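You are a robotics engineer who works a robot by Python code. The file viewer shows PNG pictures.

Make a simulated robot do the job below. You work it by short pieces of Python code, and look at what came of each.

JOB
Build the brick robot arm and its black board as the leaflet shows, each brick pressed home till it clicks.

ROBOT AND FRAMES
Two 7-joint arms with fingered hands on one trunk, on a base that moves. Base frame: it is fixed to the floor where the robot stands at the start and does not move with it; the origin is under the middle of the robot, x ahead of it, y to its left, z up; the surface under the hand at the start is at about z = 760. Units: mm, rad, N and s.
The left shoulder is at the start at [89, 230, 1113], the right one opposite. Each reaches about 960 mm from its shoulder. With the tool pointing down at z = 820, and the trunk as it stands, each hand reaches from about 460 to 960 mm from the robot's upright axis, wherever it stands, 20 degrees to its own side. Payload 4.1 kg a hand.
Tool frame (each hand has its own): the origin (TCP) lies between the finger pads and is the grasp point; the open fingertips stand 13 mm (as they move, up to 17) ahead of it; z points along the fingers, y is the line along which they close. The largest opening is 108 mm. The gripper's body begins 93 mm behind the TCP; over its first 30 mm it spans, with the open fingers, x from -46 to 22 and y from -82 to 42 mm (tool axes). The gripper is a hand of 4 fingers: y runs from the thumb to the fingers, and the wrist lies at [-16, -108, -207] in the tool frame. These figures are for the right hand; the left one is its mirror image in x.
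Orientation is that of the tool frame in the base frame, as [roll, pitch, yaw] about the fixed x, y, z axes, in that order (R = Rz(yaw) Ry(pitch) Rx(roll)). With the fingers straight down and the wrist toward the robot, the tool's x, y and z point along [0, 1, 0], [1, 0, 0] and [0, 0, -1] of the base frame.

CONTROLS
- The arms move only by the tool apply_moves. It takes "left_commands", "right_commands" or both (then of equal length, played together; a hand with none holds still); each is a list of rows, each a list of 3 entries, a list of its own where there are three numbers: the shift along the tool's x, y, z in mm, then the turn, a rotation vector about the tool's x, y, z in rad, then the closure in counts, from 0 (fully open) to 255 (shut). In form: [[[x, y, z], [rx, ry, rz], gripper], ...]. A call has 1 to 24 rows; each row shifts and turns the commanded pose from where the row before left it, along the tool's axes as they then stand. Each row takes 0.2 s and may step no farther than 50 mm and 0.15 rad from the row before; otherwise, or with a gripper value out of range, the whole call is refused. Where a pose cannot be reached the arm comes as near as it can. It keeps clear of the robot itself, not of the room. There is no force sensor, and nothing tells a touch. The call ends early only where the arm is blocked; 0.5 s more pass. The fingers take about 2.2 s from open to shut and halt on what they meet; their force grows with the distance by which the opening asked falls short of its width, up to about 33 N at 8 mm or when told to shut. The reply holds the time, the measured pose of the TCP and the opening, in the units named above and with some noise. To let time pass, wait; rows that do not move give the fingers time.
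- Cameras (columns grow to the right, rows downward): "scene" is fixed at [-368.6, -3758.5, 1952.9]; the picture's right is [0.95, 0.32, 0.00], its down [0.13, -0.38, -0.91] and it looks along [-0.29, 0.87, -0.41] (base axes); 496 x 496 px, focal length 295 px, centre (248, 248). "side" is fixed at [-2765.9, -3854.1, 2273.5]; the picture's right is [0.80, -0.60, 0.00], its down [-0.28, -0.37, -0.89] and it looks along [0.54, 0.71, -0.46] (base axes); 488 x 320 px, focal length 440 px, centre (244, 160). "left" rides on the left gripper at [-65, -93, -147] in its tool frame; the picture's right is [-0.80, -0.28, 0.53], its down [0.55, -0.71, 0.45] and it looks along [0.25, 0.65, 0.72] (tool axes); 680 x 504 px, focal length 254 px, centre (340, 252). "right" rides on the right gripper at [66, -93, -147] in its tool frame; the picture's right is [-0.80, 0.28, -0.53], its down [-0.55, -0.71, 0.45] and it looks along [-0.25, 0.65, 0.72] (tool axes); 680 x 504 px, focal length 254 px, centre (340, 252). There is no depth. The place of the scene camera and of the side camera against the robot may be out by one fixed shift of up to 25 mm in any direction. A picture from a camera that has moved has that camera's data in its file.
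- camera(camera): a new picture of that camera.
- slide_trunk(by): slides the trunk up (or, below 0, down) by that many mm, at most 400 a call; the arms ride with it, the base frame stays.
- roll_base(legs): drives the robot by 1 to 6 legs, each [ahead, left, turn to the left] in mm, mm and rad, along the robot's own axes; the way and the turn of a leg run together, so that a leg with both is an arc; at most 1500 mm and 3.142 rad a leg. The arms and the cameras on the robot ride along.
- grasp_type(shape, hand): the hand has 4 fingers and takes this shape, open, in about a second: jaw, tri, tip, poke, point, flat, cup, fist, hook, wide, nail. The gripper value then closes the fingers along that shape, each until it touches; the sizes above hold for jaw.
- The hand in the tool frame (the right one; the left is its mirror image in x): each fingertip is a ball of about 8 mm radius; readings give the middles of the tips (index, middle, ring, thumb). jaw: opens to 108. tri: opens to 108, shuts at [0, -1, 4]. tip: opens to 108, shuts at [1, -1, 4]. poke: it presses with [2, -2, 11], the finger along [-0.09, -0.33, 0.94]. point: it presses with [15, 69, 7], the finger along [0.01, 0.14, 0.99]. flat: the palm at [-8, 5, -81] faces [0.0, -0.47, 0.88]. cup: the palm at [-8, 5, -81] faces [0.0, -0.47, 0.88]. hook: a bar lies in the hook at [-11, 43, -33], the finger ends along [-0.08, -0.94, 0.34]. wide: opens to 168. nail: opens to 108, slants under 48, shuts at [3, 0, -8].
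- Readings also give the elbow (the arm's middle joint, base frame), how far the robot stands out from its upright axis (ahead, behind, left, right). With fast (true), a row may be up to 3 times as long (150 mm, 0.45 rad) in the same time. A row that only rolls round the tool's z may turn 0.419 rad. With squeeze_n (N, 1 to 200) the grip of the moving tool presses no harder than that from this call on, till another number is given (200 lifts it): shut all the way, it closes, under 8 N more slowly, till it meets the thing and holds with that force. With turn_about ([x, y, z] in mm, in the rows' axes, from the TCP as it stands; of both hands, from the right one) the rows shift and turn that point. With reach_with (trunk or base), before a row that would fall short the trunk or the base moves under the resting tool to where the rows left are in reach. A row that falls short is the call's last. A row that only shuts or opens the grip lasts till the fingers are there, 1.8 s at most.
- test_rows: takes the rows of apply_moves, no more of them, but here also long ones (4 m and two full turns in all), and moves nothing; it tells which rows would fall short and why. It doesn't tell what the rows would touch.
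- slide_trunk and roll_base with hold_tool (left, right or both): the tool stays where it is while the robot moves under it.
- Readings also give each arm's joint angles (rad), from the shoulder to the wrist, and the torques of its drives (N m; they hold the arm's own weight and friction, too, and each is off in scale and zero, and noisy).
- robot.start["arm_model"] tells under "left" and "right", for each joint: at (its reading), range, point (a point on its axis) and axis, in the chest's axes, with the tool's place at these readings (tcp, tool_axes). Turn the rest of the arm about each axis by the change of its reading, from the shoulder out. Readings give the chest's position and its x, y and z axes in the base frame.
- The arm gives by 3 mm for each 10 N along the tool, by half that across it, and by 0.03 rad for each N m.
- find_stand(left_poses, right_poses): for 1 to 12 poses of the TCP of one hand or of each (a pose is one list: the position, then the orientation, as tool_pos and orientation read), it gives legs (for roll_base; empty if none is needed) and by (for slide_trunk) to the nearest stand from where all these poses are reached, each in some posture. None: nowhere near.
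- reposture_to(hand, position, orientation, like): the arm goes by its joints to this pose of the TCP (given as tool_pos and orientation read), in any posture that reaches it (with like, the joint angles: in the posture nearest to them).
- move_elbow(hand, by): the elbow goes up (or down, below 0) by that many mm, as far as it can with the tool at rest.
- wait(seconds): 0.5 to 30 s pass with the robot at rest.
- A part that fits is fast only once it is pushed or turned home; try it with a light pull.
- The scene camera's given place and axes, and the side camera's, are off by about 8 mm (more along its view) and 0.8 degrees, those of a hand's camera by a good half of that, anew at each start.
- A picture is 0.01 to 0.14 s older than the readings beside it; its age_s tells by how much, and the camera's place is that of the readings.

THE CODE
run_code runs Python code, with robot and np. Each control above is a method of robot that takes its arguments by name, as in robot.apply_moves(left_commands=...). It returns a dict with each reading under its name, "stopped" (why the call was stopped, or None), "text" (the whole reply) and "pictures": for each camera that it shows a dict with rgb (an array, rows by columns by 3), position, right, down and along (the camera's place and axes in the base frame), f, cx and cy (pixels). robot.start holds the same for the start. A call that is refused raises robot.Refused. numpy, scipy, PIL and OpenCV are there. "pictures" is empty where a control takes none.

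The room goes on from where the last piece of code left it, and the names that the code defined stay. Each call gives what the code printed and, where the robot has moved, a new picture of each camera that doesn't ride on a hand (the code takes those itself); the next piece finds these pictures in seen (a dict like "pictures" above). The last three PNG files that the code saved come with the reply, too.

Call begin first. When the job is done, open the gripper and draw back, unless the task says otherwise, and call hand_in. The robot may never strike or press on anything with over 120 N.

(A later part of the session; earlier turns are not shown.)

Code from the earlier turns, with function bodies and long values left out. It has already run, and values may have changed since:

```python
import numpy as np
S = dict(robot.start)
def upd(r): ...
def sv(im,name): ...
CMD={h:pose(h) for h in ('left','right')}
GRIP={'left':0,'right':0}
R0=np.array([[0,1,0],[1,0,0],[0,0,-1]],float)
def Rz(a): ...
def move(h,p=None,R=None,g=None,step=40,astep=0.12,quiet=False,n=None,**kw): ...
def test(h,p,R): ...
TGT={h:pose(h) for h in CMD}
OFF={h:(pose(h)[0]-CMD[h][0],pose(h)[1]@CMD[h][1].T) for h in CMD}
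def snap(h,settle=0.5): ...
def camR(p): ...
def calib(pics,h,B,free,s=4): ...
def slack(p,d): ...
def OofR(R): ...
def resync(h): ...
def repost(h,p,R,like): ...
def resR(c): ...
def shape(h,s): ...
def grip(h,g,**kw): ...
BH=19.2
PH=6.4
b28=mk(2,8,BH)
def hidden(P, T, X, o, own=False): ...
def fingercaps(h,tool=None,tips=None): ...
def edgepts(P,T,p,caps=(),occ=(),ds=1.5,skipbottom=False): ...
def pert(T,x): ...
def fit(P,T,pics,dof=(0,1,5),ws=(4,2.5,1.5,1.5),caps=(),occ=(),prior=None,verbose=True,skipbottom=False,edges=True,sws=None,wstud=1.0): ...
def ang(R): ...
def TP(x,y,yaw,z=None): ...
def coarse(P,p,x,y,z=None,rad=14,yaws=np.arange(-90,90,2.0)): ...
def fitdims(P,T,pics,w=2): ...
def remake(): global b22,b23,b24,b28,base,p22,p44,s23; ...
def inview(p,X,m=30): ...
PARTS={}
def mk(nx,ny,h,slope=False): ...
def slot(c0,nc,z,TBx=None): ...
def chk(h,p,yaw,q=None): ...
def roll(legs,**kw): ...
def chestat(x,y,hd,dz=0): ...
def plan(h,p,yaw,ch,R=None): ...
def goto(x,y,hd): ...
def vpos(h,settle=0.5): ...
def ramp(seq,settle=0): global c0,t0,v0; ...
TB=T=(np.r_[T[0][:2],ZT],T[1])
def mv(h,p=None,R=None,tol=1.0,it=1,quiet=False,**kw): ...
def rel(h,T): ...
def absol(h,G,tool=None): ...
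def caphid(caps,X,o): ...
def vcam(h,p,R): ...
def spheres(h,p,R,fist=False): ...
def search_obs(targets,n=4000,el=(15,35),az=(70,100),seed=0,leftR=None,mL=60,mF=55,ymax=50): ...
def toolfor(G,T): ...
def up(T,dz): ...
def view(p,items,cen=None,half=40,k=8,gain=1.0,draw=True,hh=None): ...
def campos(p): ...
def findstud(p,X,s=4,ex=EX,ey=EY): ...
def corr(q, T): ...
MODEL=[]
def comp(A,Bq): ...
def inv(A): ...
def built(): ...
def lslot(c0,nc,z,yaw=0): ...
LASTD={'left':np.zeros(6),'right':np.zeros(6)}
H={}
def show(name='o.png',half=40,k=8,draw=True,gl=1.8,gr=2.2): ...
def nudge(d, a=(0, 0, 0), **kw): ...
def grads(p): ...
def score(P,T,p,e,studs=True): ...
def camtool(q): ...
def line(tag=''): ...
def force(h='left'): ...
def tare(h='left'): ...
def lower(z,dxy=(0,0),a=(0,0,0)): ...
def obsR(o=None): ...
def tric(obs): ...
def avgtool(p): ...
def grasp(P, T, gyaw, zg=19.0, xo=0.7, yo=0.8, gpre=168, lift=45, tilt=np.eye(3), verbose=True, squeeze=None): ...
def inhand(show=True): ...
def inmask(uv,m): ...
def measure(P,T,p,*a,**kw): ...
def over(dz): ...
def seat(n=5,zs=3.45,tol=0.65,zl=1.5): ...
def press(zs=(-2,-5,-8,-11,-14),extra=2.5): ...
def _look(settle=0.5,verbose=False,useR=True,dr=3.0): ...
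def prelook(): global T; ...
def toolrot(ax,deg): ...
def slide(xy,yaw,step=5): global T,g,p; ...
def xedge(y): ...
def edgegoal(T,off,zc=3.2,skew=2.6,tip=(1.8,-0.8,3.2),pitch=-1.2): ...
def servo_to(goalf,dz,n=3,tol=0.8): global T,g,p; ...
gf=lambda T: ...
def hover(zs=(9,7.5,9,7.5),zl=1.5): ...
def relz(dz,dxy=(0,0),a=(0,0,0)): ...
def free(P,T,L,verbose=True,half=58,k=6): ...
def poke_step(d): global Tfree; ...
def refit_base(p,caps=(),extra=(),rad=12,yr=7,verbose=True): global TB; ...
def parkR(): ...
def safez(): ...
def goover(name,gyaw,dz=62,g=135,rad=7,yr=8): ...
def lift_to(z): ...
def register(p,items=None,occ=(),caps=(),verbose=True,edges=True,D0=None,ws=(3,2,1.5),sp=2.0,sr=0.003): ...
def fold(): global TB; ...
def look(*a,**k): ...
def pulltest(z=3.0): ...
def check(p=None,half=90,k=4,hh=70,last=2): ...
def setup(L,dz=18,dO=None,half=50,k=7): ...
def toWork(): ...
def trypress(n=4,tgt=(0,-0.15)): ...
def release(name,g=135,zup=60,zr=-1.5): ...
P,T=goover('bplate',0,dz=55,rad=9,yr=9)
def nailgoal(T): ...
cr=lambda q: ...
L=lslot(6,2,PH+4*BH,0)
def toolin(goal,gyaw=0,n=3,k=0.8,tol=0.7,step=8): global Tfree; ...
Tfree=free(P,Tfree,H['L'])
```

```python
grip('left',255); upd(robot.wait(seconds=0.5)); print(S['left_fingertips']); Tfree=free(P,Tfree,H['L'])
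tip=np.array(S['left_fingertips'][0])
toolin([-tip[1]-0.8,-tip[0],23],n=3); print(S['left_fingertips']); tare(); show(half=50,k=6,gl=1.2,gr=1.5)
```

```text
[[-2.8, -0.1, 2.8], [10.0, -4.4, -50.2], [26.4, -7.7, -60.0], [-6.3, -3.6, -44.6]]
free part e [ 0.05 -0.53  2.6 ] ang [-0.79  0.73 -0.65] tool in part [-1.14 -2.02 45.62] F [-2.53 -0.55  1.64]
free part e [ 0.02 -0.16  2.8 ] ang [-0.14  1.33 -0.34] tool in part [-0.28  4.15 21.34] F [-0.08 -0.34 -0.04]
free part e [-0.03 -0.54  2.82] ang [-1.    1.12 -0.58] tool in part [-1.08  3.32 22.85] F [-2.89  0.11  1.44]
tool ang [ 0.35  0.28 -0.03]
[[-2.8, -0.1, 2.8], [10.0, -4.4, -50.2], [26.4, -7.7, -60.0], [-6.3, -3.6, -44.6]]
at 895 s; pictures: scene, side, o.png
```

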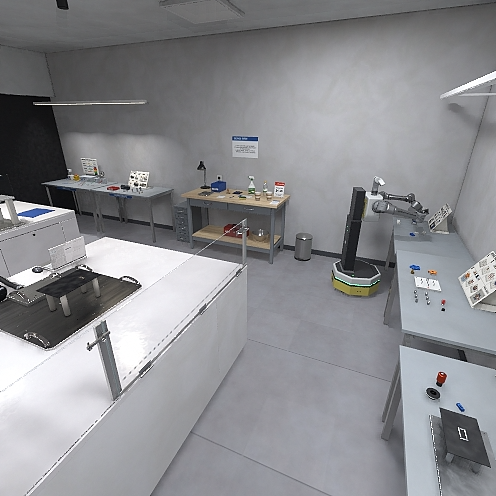

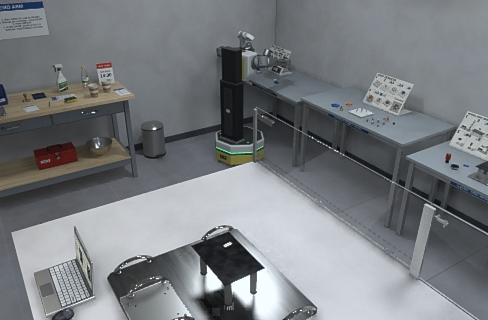

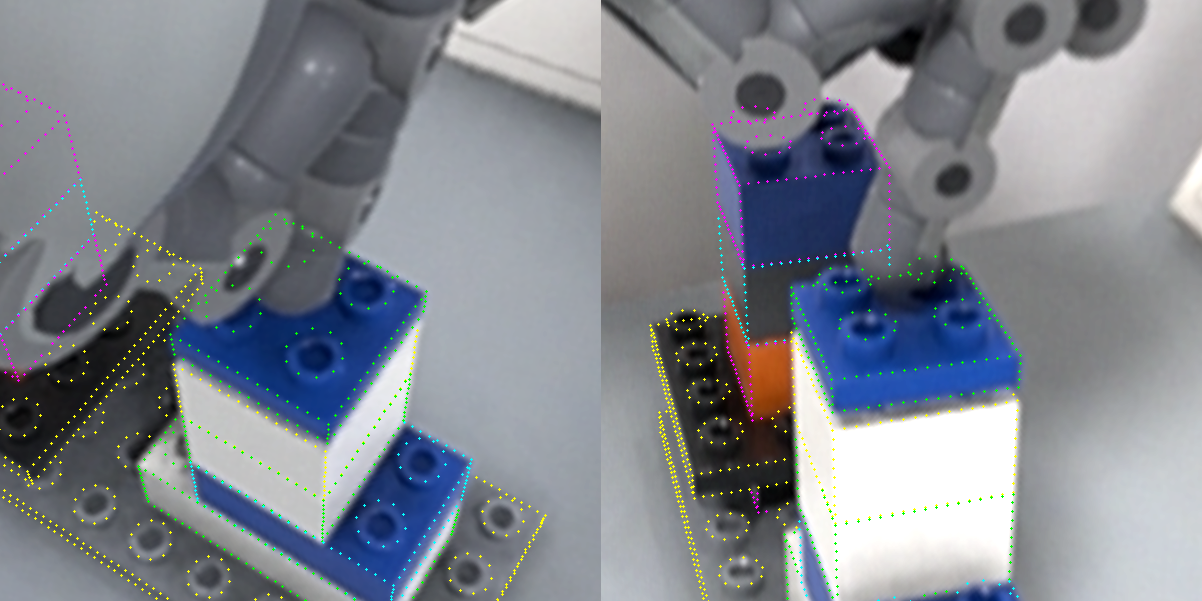

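```python
poke_step([0,0,-5])
for i in range(7):
    poke_step([0,0,-3])
    if H['e'][2]<0.7 or np.abs(H['ea'][:2]).max()>5 or force()[2]>24: break
show(half=50,k=6,gl=1.2,gr=1.5)
```

```text
free part e [ 0.04 -0.2   2.68] ang [-0.1   1.55 -0.48] tool in part [-1.37  3.11 18.73] F [ 0.84 -0.09  0.3 ]
    tip [-2.5, -0.7, 3.9]
free part e [-0.11 -0.45  2.86] ang [-0.13  1.73 -0.46] tool in part [-1.07  3.2  18.09] F [ 1.82 -1.21  3.61]
    tip [-2.5, -0.7, 3.9]
free part e [-0.08 -0.03  1.49] ang [6.7  3.37 0.36] tool in part [-0.26  4.62 17.06] F [ 2.6  -0.49  7.27]
    tip [-2.9, -1.3, 2.7]
at 898 s; pictures: scene, side, o.png
```

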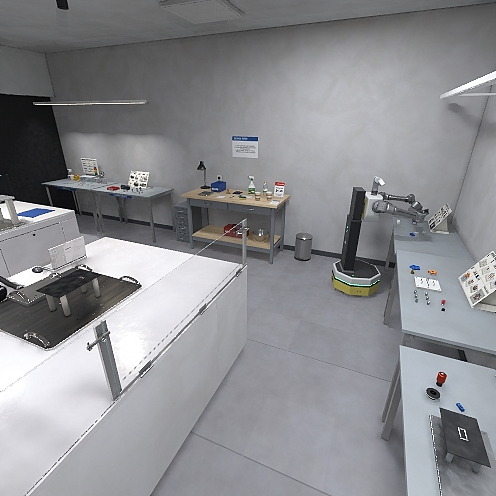

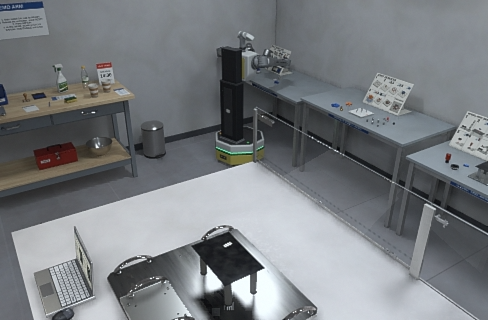

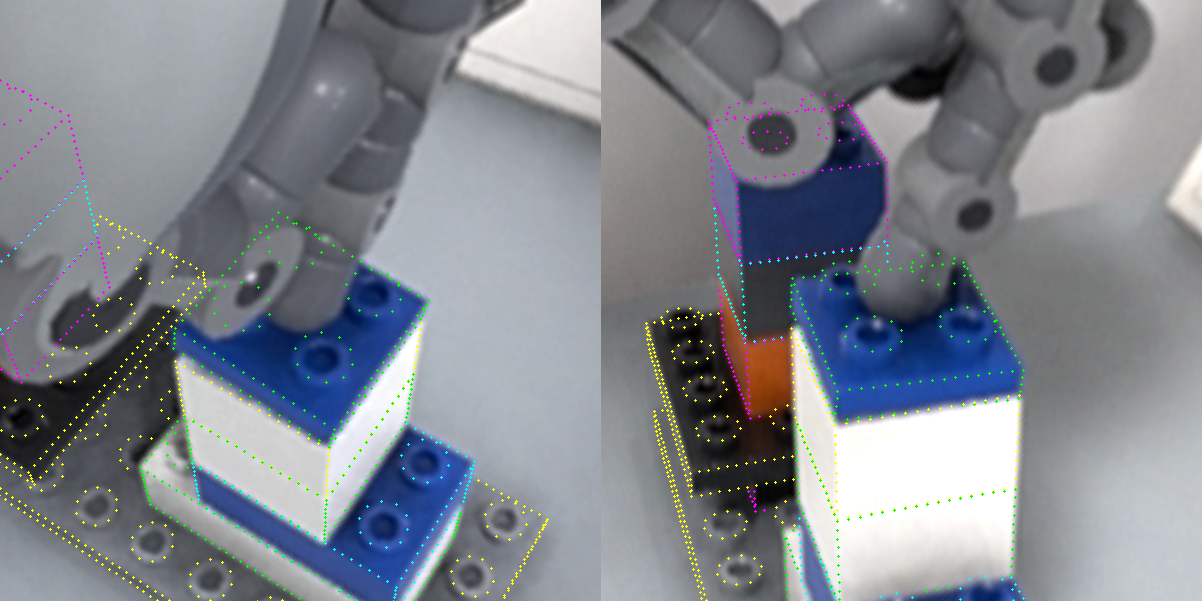

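```python
for i in range(2):
    poke_step([0,0,-3]); T2=free(P,comp(TB,L),L)
    if force()[2]>20: break
Tfree=T2
show(half=35,k=9,gl=1.2,gr=1.5,draw=False)
```

```text
free part e [ 1.01 -1.66  3.24] ang [ 6.95 -8.35 -2.48] tool in part [1.72 7.5  6.87] F [ 1.31 -0.4   6.8 ]
    tip [-3.5, -8.1, -1.1]
free part e [ 0.05  0.09 -1.01] ang [-0.63  4.33  0.51] tool in part [-3.66  2.68 18.81] F [ 3.74 -0.16  3.09]
free part e [ 2.26 -0.59  0.26] ang [ 2.24 -2.   -7.82] tool in part [-2.99  7.21 15.01] F [2.46 1.11 8.93]
    tip [-4.1, -9.7, -0.4]
free part e [-0.64  0.   -0.24] ang [ 1.29  1.42 -1.12] tool in part [-2.7   2.84 17.8 ] F [1.46 0.83 9.17]
at 902 s; pictures: scene, side, o.png
```

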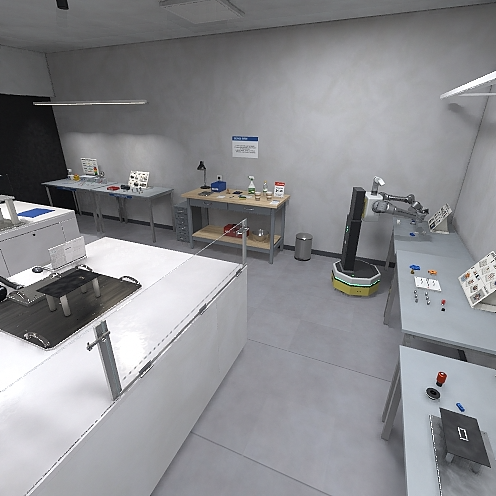

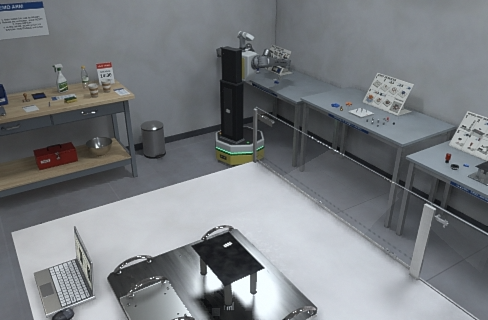

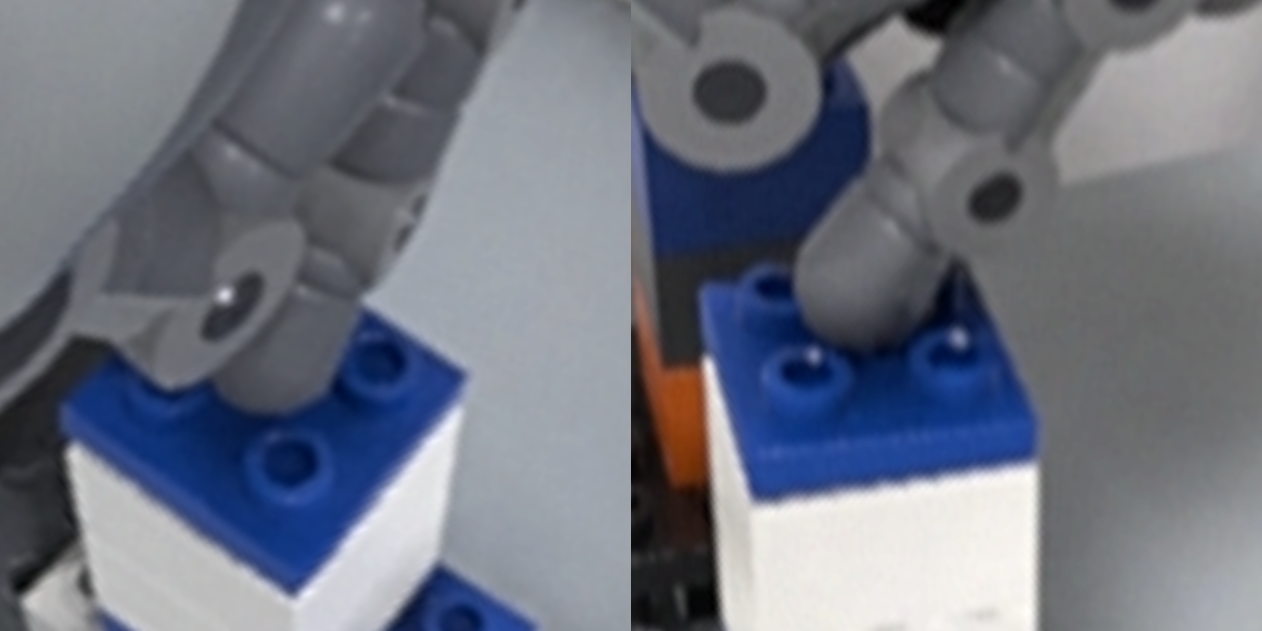

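```python
move('left',CMD['left'][0]+[0,0,45],step=6,quiet=True); TGT['left']=(CMD['left'][0]+OFF['left'][0],OFF['left'][1]@CMD['left'][1])
shape('left','tri'); grip('left',135)
MODEL.append(('bplate',P,L))
mv('left',[TB[0][0]-5,255,safez()-10],quiet=True)
p=snap('left'); refit_base(p,caps=fingercaps('left'),rad=7,yr=5); check(p,last=3,hh=75)
Tfree=free(P,comp(TB,L),L); show(half=35,k=9,gl=1.2,gr=1.5,draw=False)
```

```text
plate coarse [  0.68 492.35 207.8  -14.7 ] studs 27 -> [492.06 208.45 760.42] [  0.15   0.2  -14.41] n (715, 24) med 0.41
meds 0.36 0.33
white1 [0.03 0.08 0.4 ] [ 1.22  0.23 -0.15]
blue22 [ 0.09  0.3  -0.48] [ 0.43 -0.19 -0.5 ]
bplate [-0.24  0.35  1.43] [ 4.14 -1.74 -0.75]
free part e [0.02 0.53 0.75] ang [ 5.66 -1.34 -0.44] tool in part [-9.01 86.11 51.26] F [ 1.74 -0.99 -0.75]
at 908 s; pictures: scene, side, chk.png, o.png
```

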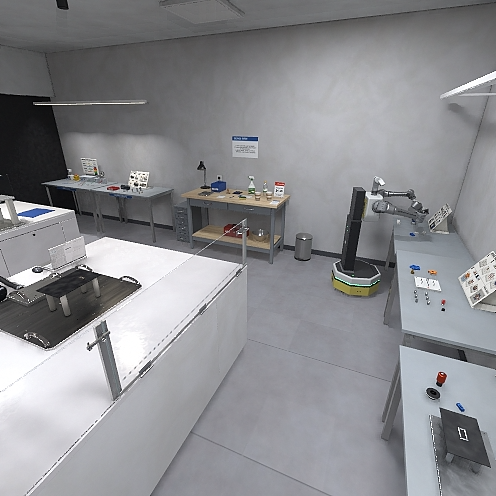

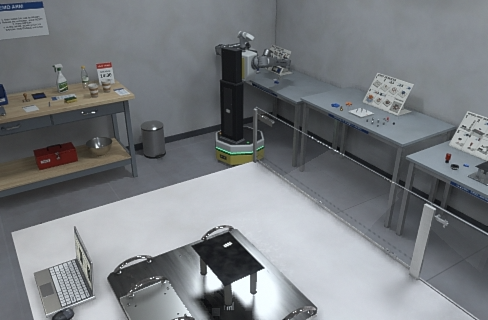

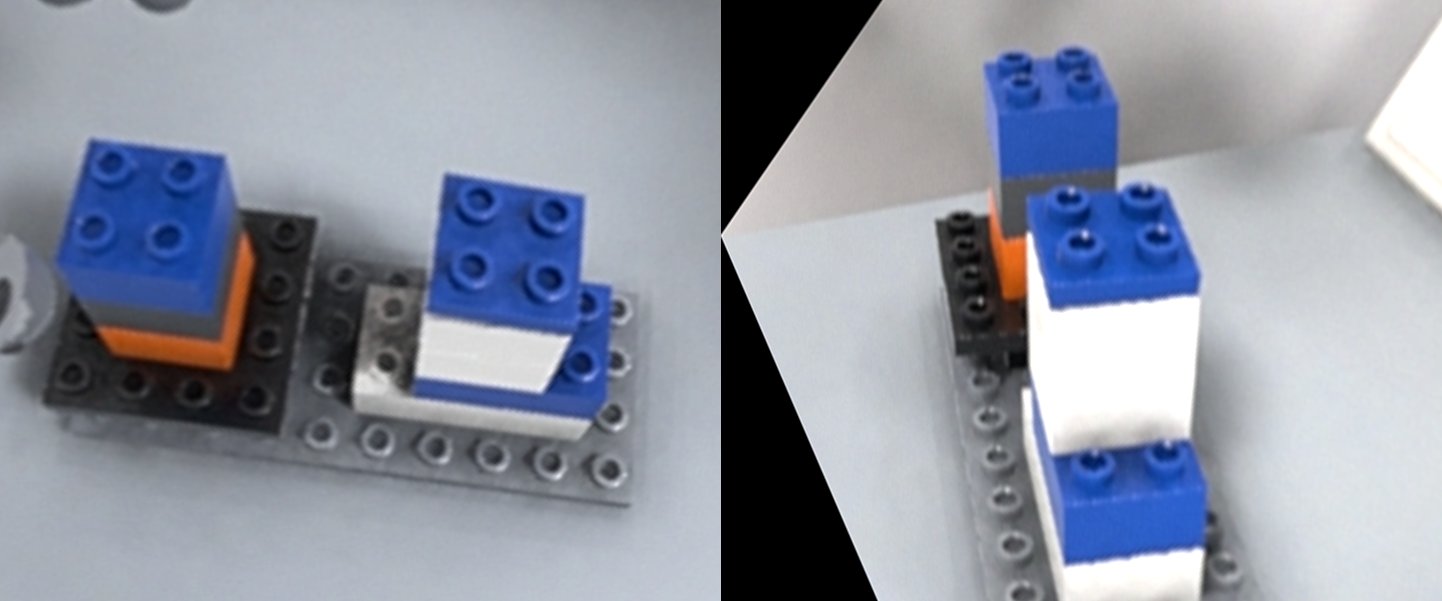

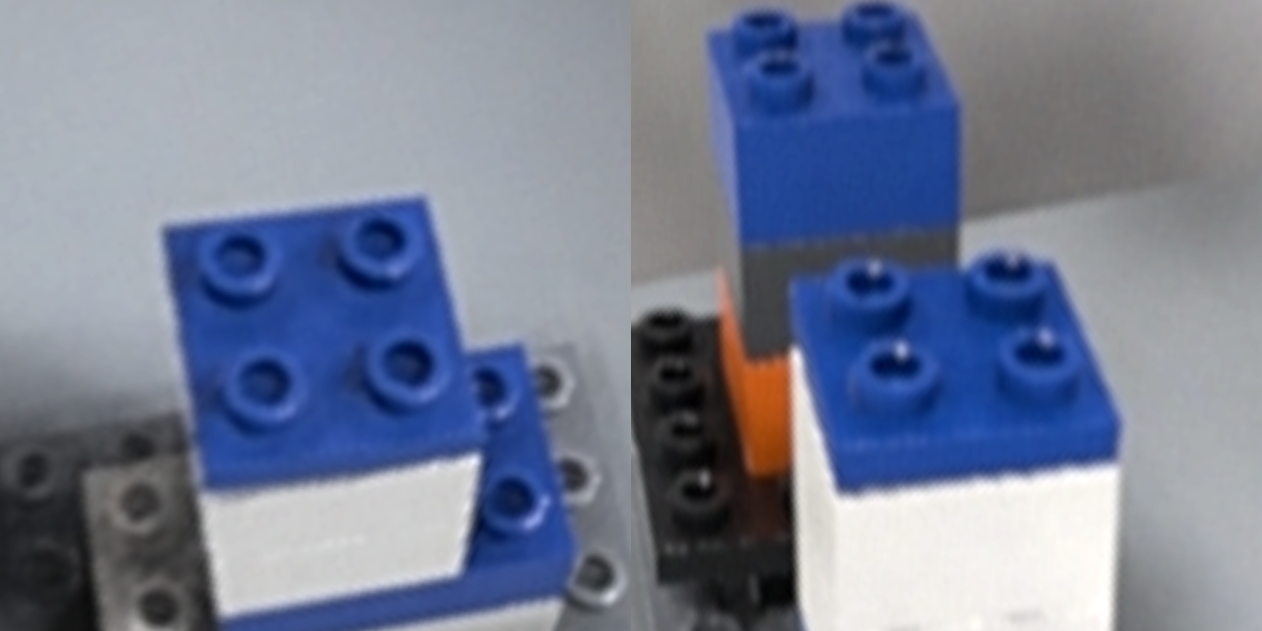

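```python
MODEL.pop()
shape('left','tip'); grip('left',255,squeeze_n=200); upd(robot.wait(seconds=0.5)); print(S['left_fingertips'])
Tt=comp(TB,L); Rg=Rz(ang(TB[1])[2])@R0
mv('left',np.r_[Tt[0][:2]+(TB[1]@[0,6,0])[:2],TGT['left'][0][2]],Rg,quiet=True); mv('left',Tt[0]+TB[1]@[0,6,38],Rg,step=15)
Tfree=free(P,Tfree,L); tare(); print(S['left_fingertips']); show(half=45,k=7,gl=1.2,gr=1.5)
```

```text
[[-1.8, 2.2, 4.9], [9.2, -4.5, -55.3], [27.7, -6.6, -63.2], [-1.4, -6.4, 2.4]]
left at [485.  182.3 881.2] e [-0.59 -0.97  0.2 ] [ 0.18  0.23 -0.07] gap 0.0 el [55.1, 323.8, 1042.9] t 915.7
free part e [-0.39 -0.26  1.47] ang [7.24 1.04 0.6 ] tool in part [-1.86  9.33 35.02] F [ 0.25 -0.67  0.02]
[[-1.5, 4.1, 4.2], [8.5, -3.1, -62.8], [27.3, -3.7, -71.5], [-2.0, -5.3, 2.6]]
at 916 s; pictures: scene, side, o.png
```

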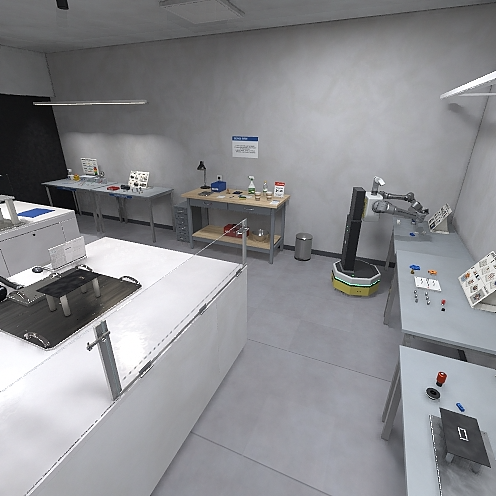

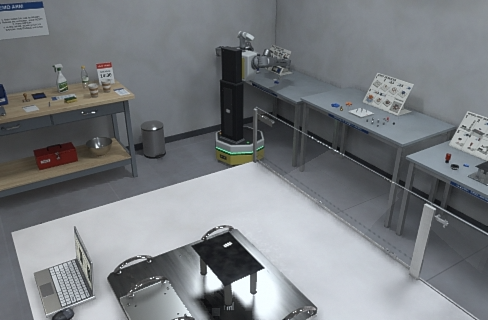

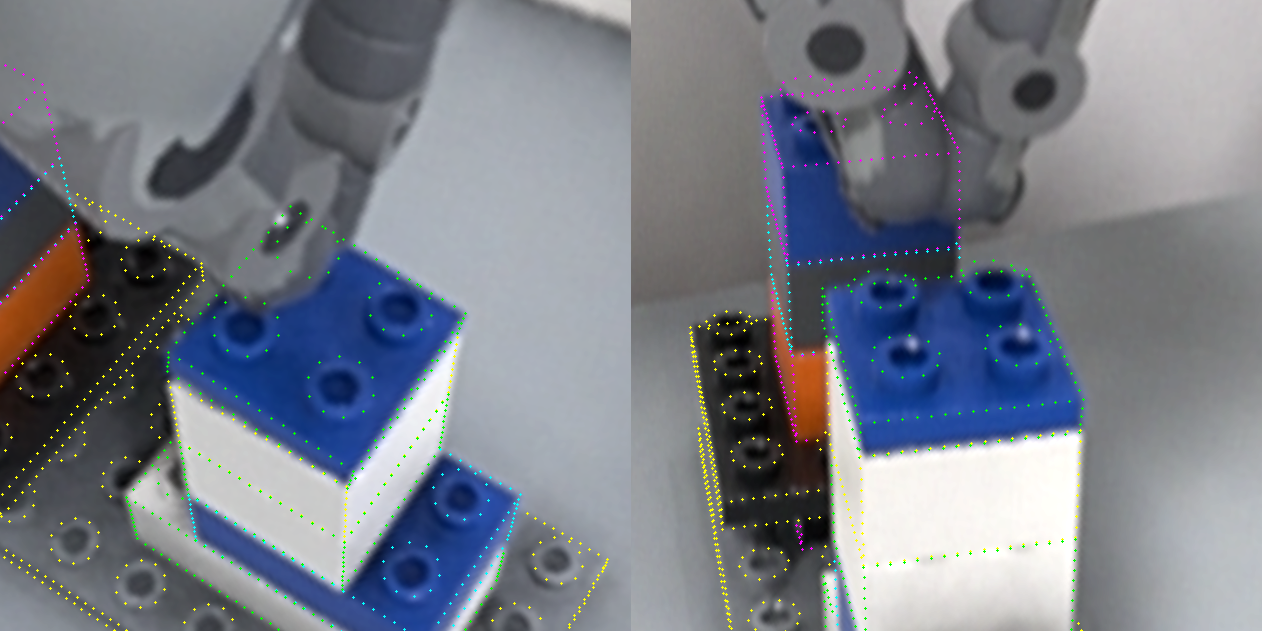

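```python
def tslot():
    Tt=comp(TB,H['L']); return TB[1].T@(H['tool'][0]-Tt[0])
def toolslot(goal,n=3,tol=0.7):
    for i in range(n):
        e=tslot()-np.array(goal)
        if np.abs(e).max()<tol: break
        d=-e*(1.0 if np.linalg.norm(e)>5 else 0.8)
        if np.linalg.norm(d)<1.1: d*=1.1/np.linalg.norm(d)
        poke_step(d); print('   tool in slot',tslot())
toolslot([0.6,8.3,28]); tare()
for i in range(7):
    poke_step([0,0,-3]); print('   tool in slot',tslot(),S['left_fingertips'][3])
    if force()[2]>15: break
show(half=40,k=8,gl=1.2,gr=1.5,draw=False)
```

```text
free part e [-1.3  -2.93  3.07] ang [ 4.68  1.   -0.57] tool in part [ 1.26 12.7  23.63] F [ 2.15  0.41 -0.71]
    tip [-1.5, 4.1, 4.2]
   tool in slot [ 0.55  7.79 27.63]
free part e [0.04 0.45 1.08] ang [7.43 2.97 0.54] tool in part [-1.58 12.78 23.13] F [-0.97 -0.29  0.24]
    tip [-1.5, 4.1, 4.2]
   tool in slot [-0.36 10.11 25.73] [-2.0, -5.3, 2.6]
free part e [-0.65 -0.33  1.84] ang [7.87 1.1  0.69] tool in part [-0.33 12.84 21.74] F [-0.24  0.31  3.64]
    tip [-1.5, 4.1, 4.2]
   tool in slot [-0.64  9.41 25.14] [-2.0, -5.3, 2.6]
free part e [-0.51 -0.39  1.06] ang [5.05 2.52 1.16] tool in part [-0.52 12.19 22.02] F [-2.56  1.24  8.66]
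    tip [-2.4, 2.8, 4.3]
   tool in slot [-0.22  9.81 24.07] [-2.0, -5.3, 2.6]
free part e [-0.07 -0.01  0.05] ang [2.52 2.4  0.97] tool in part [-0.66 11.36 22.78] F [-4.08  1.21 13.34]
    tip [-2.4, 2.8, 4.3]
   tool in slot [ 0.1  10.32 23.32] [-2.0, -5.3, 2.6]
free part e [ 0.15  0.04 -0.68] ang [-0.87  2.35 -0.37] tool in part [-1.05  9.9  23.9 ] F [-3.07  0.52 16.14]
    tip [-2.4, 2.8, 4.3]
   tool in slot [ 0.19 10.31 23.09] [-2.3, -6.3, 2.2]
at 924 s; pictures: scene, side, o.png
```

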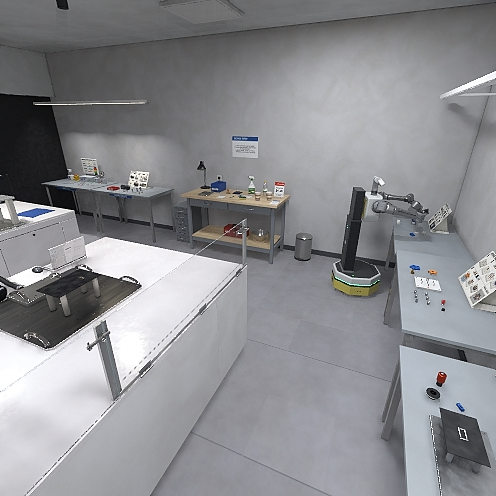

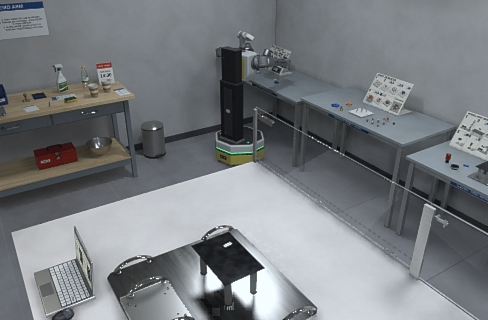

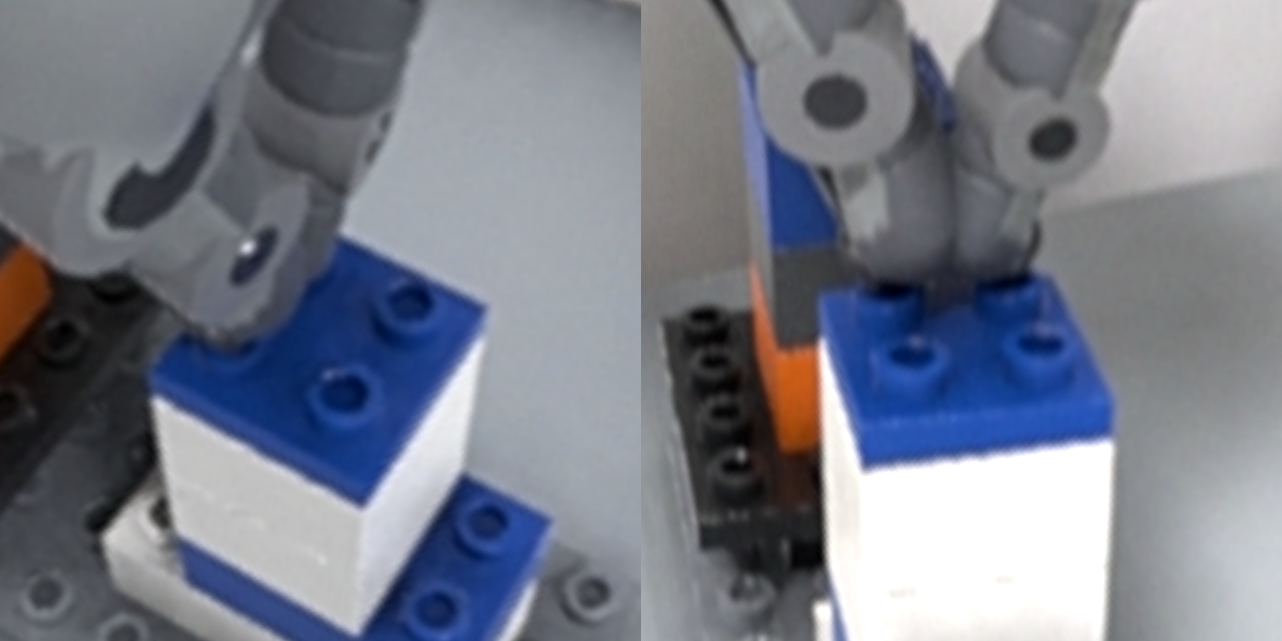

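```python
move('left',CMD['left'][0]+[0,0,40],step=8,quiet=True); TGT['left']=(CMD['left'][0]+OFF['left'][0],OFF['left'][1]@CMD['left'][1])
MODEL.append(('bplate',P,L))
mv('left',[TB[0][0]-5,240,safez()-10],quiet=True)
p=snap('left'); refit_base(p,caps=fingercaps('left'),rad=7,yr=5); check(p,last=3,hh=75)
MODEL.pop(); 
for i in range(2): Tfree=free(P,comp(TB,L),L)
show(half=35,k=9,gl=1.2,gr=1.5,draw=True); MODEL.append(('bplate',P,L))
```

```text
plate coarse [  0.73 492.56 206.95 -14.41] studs 26 -> [492.31 207.1  760.22] [  0.03   0.27 -14.25] n (784, 21) med 0.35
meds 0.34 0.35
white1 [-0.09  0.18  0.68] [ 1.85  0.33 -0.1 ]
blue22 [ 0.04  0.15 -0.25] [ 0.2  -0.17 -0.4 ]
bplate [-0.17  0.02  0.03] [ 0.41  0.62 -0.67]
free part e [ 0.27  0.02 -0.65] ang [ 0.17  1.48 -0.23] tool in part [-17.76  62.54  64.7 ] F [ 0.19 -1.02 -0.15]
free part e [ 0.27  0.01 -0.63] ang [ 0.02  1.18 -0.35] tool in part [-17.52  62.35  64.91] F [-1.01 -1.15  0.37]
at 928 s; pictures: scene, side, chk.png, o.png
```

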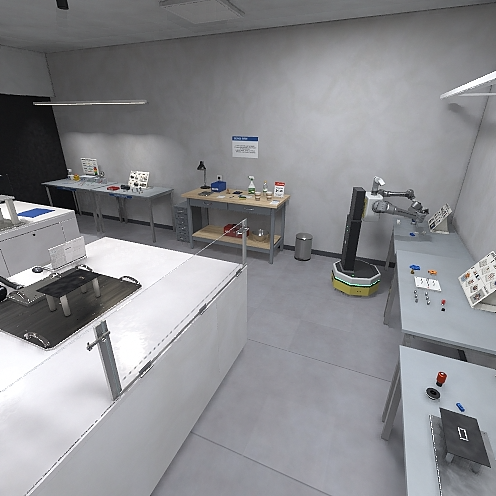

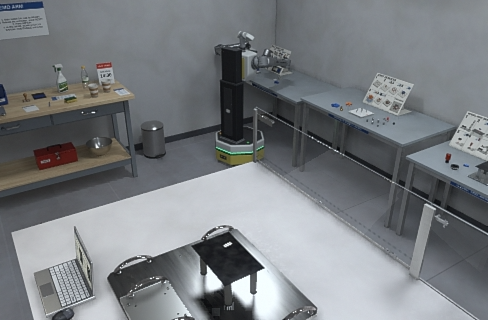

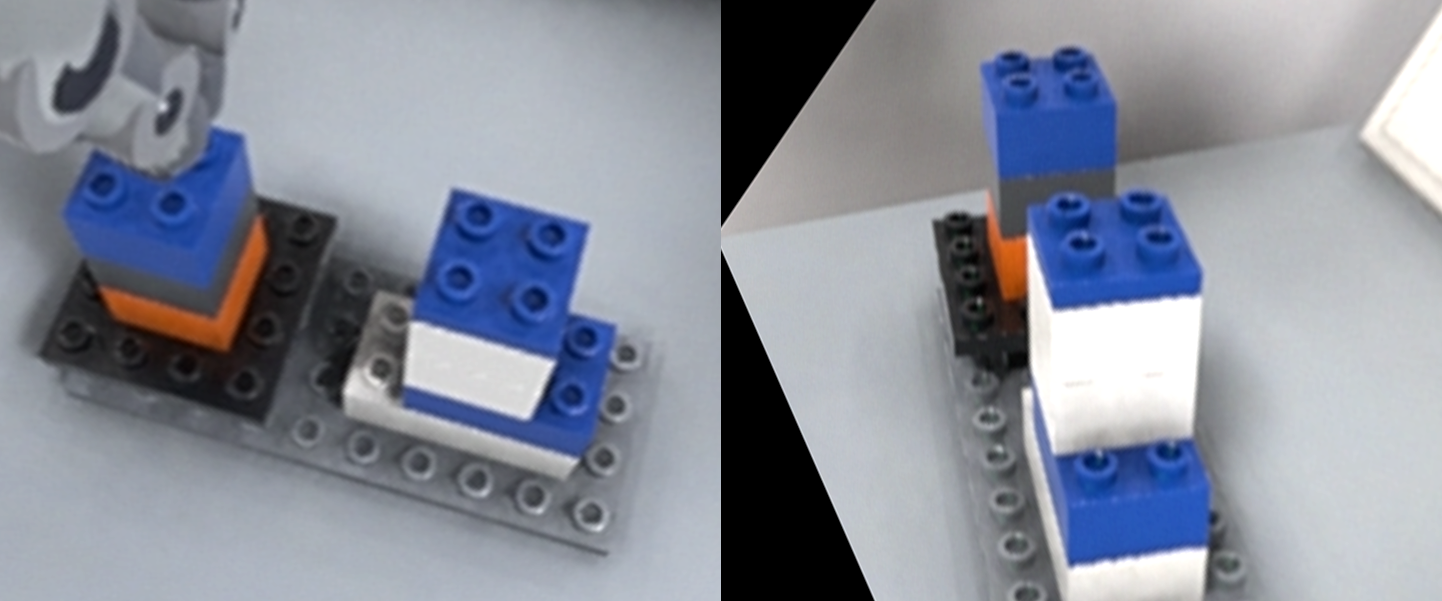

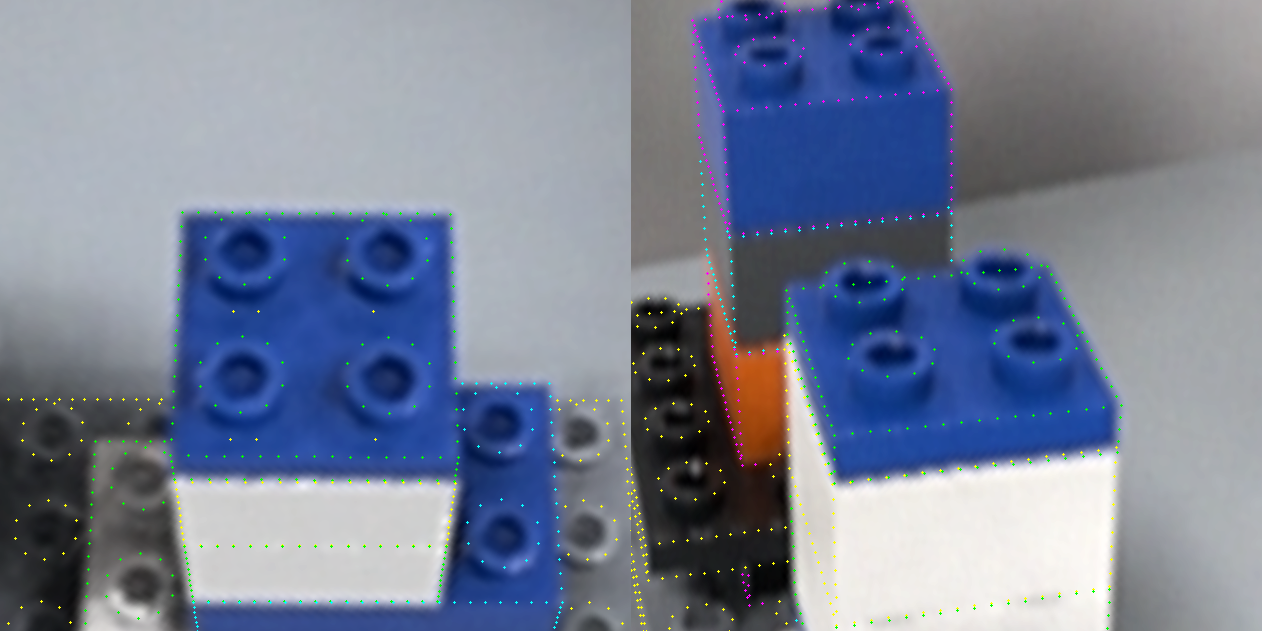

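```python
lift_to(safez()+10); shape('left','tri'); grip('left',135)
parkR()
print(test('left',np.array([308,136,778.]),Rz(-5)@R0)['text'])
PARTS['w28']=(b28,TP(308,136,-5))
print({k:(v if np.isscalar(v) else np.shape(v)) for k,v in b28.items()})
```

```text
right at [ 520.7 -448.8  939.6] e [ 0.7  1.2 -0.4] [0.55 0.03 0.39] gap 0.4 el [245.9, -801.5, 1101.2] t 934.8
every row is in reach
left fingertips at the last pose, as now bent (base frame): [[340.0, 123.0, 773.0], [341.0, 142.0, 773.0], [303.0, 162.0, 836.0], [274.0, 141.0, 773.0]]
every row is in reach
left fingertips at the last pose, as now bent (base frame): [[340.0, 123.0, 773.0], [341.0, 142.0, 773.0], [303.0, 162.0, 836.0], [274.0, 141.0, 773.0]]
{'nx': 2, 'ny': 8, 'h': 19.2, 'a': 15.67, 'b': 63.67, 'slope': False, 'V': (8, 3), 'N': (6, 3), 'D': (6,), 'E': (), 'studs': (16, 3)}
at 935 s; pictures: scene, side
```

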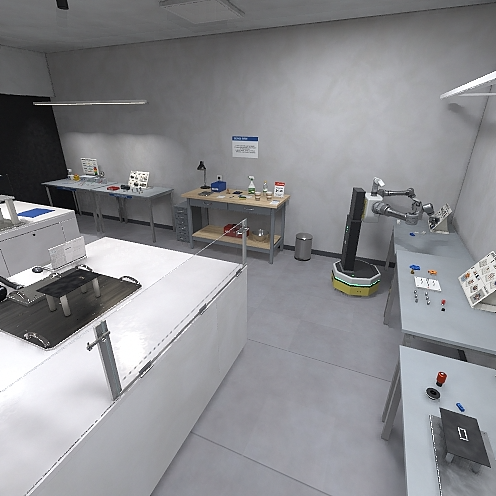

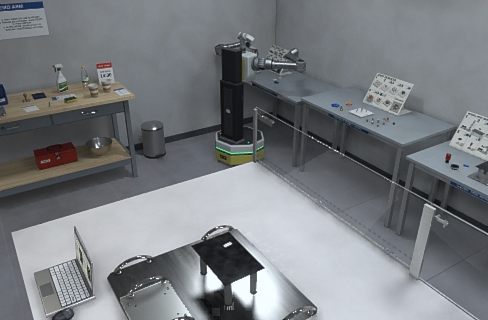

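```python
mv('left',[400,150,safez()+5],Rz(-8)@R0,step=30)
mv('left',[308,120,880],Rz(-5)@R0,step=30)
p=snap('left'); P=b28
T,sc=coarse(P,p,308,136,rad=14,yaws=-5+np.arange(-8,9,1.0)); print(T[0],ang(T[1]),sc)
T=fit(P,T,[p],caps=fingercaps('left',camtool(p))); PARTS['w28']=(P,T); print(S['left_joint angles'])
sv(view(p,[(P,T)],half=100,k=4,gain=1.1),'o.png')
```

```text
left at [399.4 149.5 919.2] e [-0.6 -0.5 -0.2] [ 0.42 -0.27 -0.13] gap 50.7 el [-4.2, 342.7, 1069.7] t 936.2
left at [306.5 120.5 877.3] e [-1.5  0.5 -2.7] [-0.28  0.12  0.14] gap 50.7 el [-72.7, 342.8, 1010.3] t 937.7
[310.  138.4 759.8] [ 0.  0. -6.] 0.44049957394599915
fit [310.23 138.35 759.8 ] rpy [ 0.    0.   -6.43] n [(204, 8)] med 0.33 sd [0.05 0.09 0.   0.   0.   0.07]
[0.36, 1.347, -0.365, 2.515, 0.969, -1.279, 0.86]
at 938 s; pictures: scene, side, o.png
```

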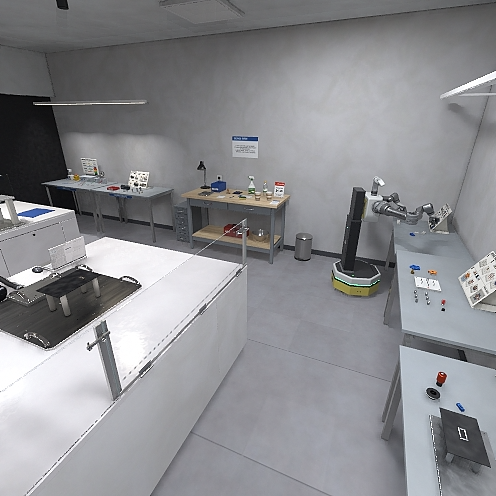

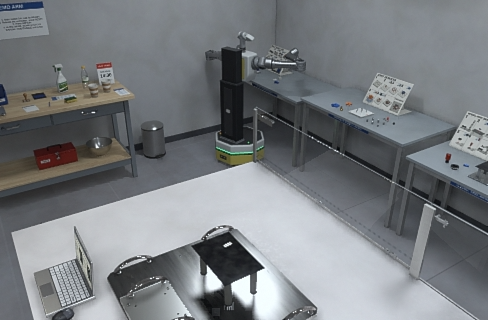

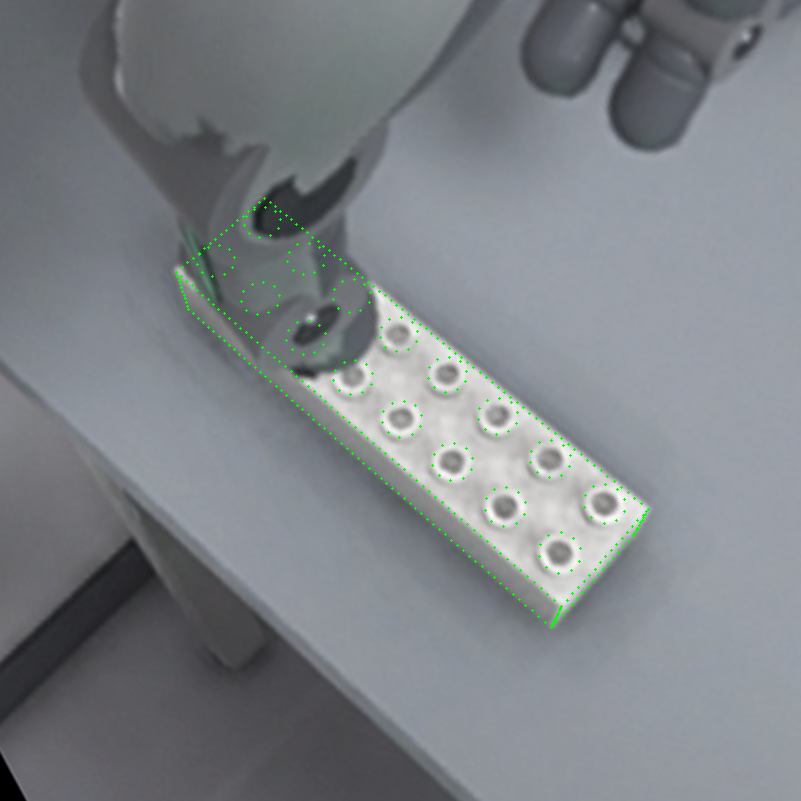

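```python
mv('left',T[0]+T[1]@[0,7,62],Rz(ang(T[1])[2])@R0,step=20)
p=snap('left'); T=fit(P,T,[p],caps=fingercaps('left',camtool(p)))
G=grasp(P,T,0,zg=17.0,xo=-7.0,squeeze=200)
```

```text
left at [310.4 146.3 820.2] e [-0.62  0.99 -1.6 ] [-0.2   0.23 -0.15] gap 50.7 el [-94.2, 338.7, 987.2] t 939.3
fit [309.34 139.18 759.8 ] rpy [ 0.    0.   -6.42] n [(178, 11)] med 0.32 sd [0.05 0.05 0.   0.   0.   0.08]
pre-grasp err [ 0.89  0.72 -0.41] [ 0.04 -0.12  0.33]
gap 22.9 [[-10.7, 20.0, 5.1], [10.0, 20.2, 4.1], [26.8, -6.4, -65.3], [1.1, -20.6, 3.1]]
fit [307.55 135.94 806.69] rpy [ 0.75  0.05 -7.36] n [(142, 9)] med 0.17 sd [0.19 0.16 0.37 0.42 0.23 0.22]
G [-8.27 -0.02 16.36] [ 0.67  0.32 -1.27] gap 22.9 [[-10.7, 20.0, 5.1], [10.0, 20.2, 4.1], [27.0, -5.3, -69.8], [1.1, -20.6, 3.1]]
at 948 s; pictures: scene, side, o.png
```

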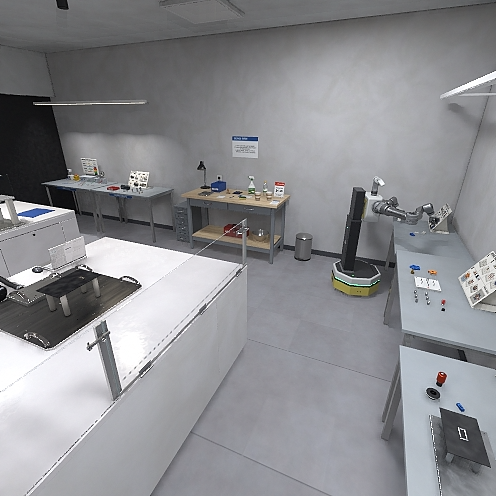

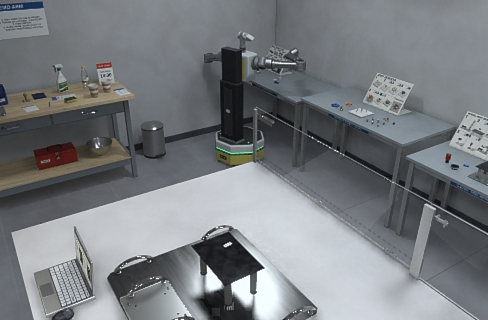

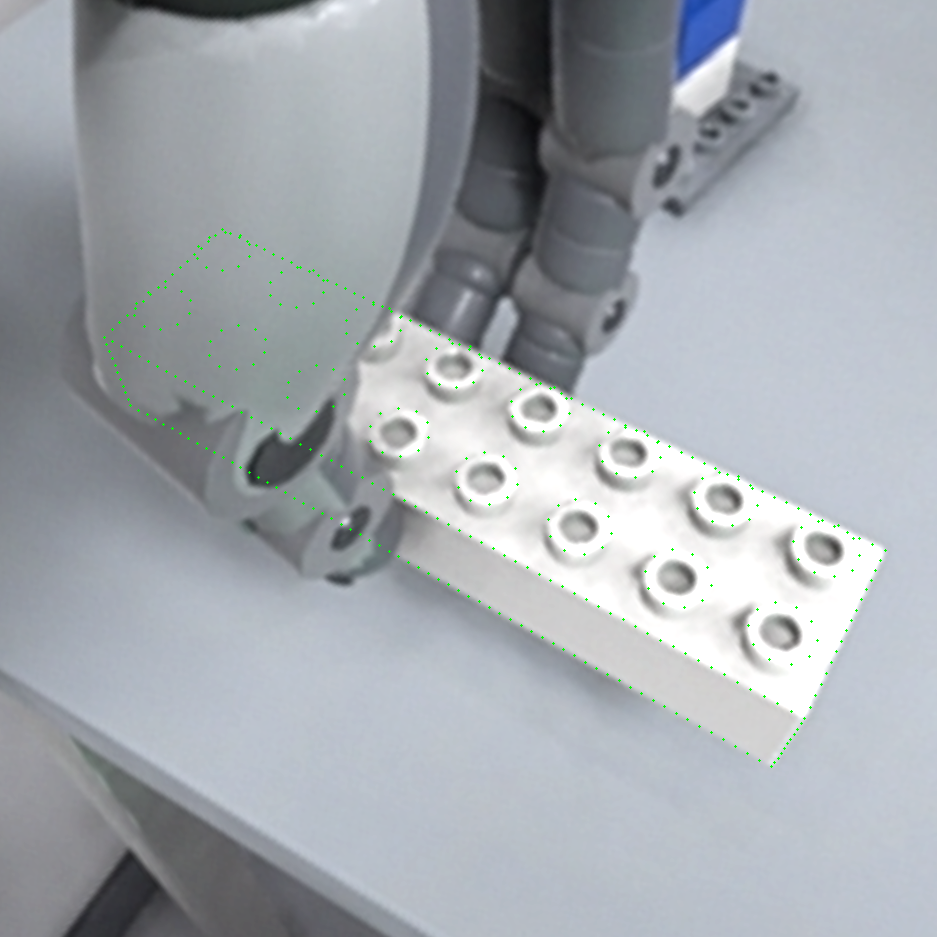

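```python
lift_to(safez()+20)
mv('left',[TB[0][0]-30,235,safez()+20],Rz(-12)@R0,step=30)
p=snap('left'); Th=comp(camtool(p),H['G'])
L=lslot(1,8,2*PH+4*BH,0)
setup(L,dz=20,dO=[-22,-8,L[0][2]-18],half=75,k=5)
print(S['left_elbow'])
```

```text
left at [459.6 236.3 936. ] e [-2.71  1.3   1.6 ] [0.01 0.33 0.04] gap 22.4 el [31.5, 328.0, 1037.5] t 951.2
right at [538.4 -10.1 898.6] e [-1.6 -2.1 -1. ] [-0.3   0.04 -0.23] gap 0.4 el [387.8, -439.8, 1004.1] t 956.0
left at [498.  218.6 884.7] e [ 3.85  3.24 -0.96] [-0.04 -0.42  0.05] gap 22.4 el [66.2, 312.2, 1000.4] t 957.6
reg right [-1.88  0.45 -2.76] [ 0.36 -0.32  0.17] n (478, 13) med 0.3
reg left [-3.14  0.37 -1.65] [ 0.09 -0.53  0.07] n (600, 17) med 0.44
fit [494.43 210.39 869.49] rpy [ -0.54  -0.36 -13.87] n [(142, 9)] med 0.28 sd [0.16 0.16 0.27 0.39 0.26 0.23]
reg right [-2.71  0.45 -3.22] [ 0.4  -0.49  0.11] n (478, 14) med 0.28
depth 1.5 [0.69 0.73 0.77 0.81 0.85 0.87 0.89 0.89 0.88 0.88 0.88 0.89 0.92 0.97 1.04 1.12 1.19 1.23 1.26 1.24 1.18 1.11 1.03 0.96 0.9 ]
fit [495.02 210.3  868.46] rpy [ -0.5   -0.02 -13.9 ] n [(142, 9), (167, 12)] med 0.39 sd [0.08 0.07 0.09 0.12 0.17 0.08]
 e [ 1.81  3.74 19.03] ang [-0.46 -0.11  0.38] aim None G [-8.14  0.33 17.29] sc 1.25 gap 22.2 t 959.6
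[66.2, 312.2, 1000.4]
at 960 s; pictures: scene, side, o.png
```

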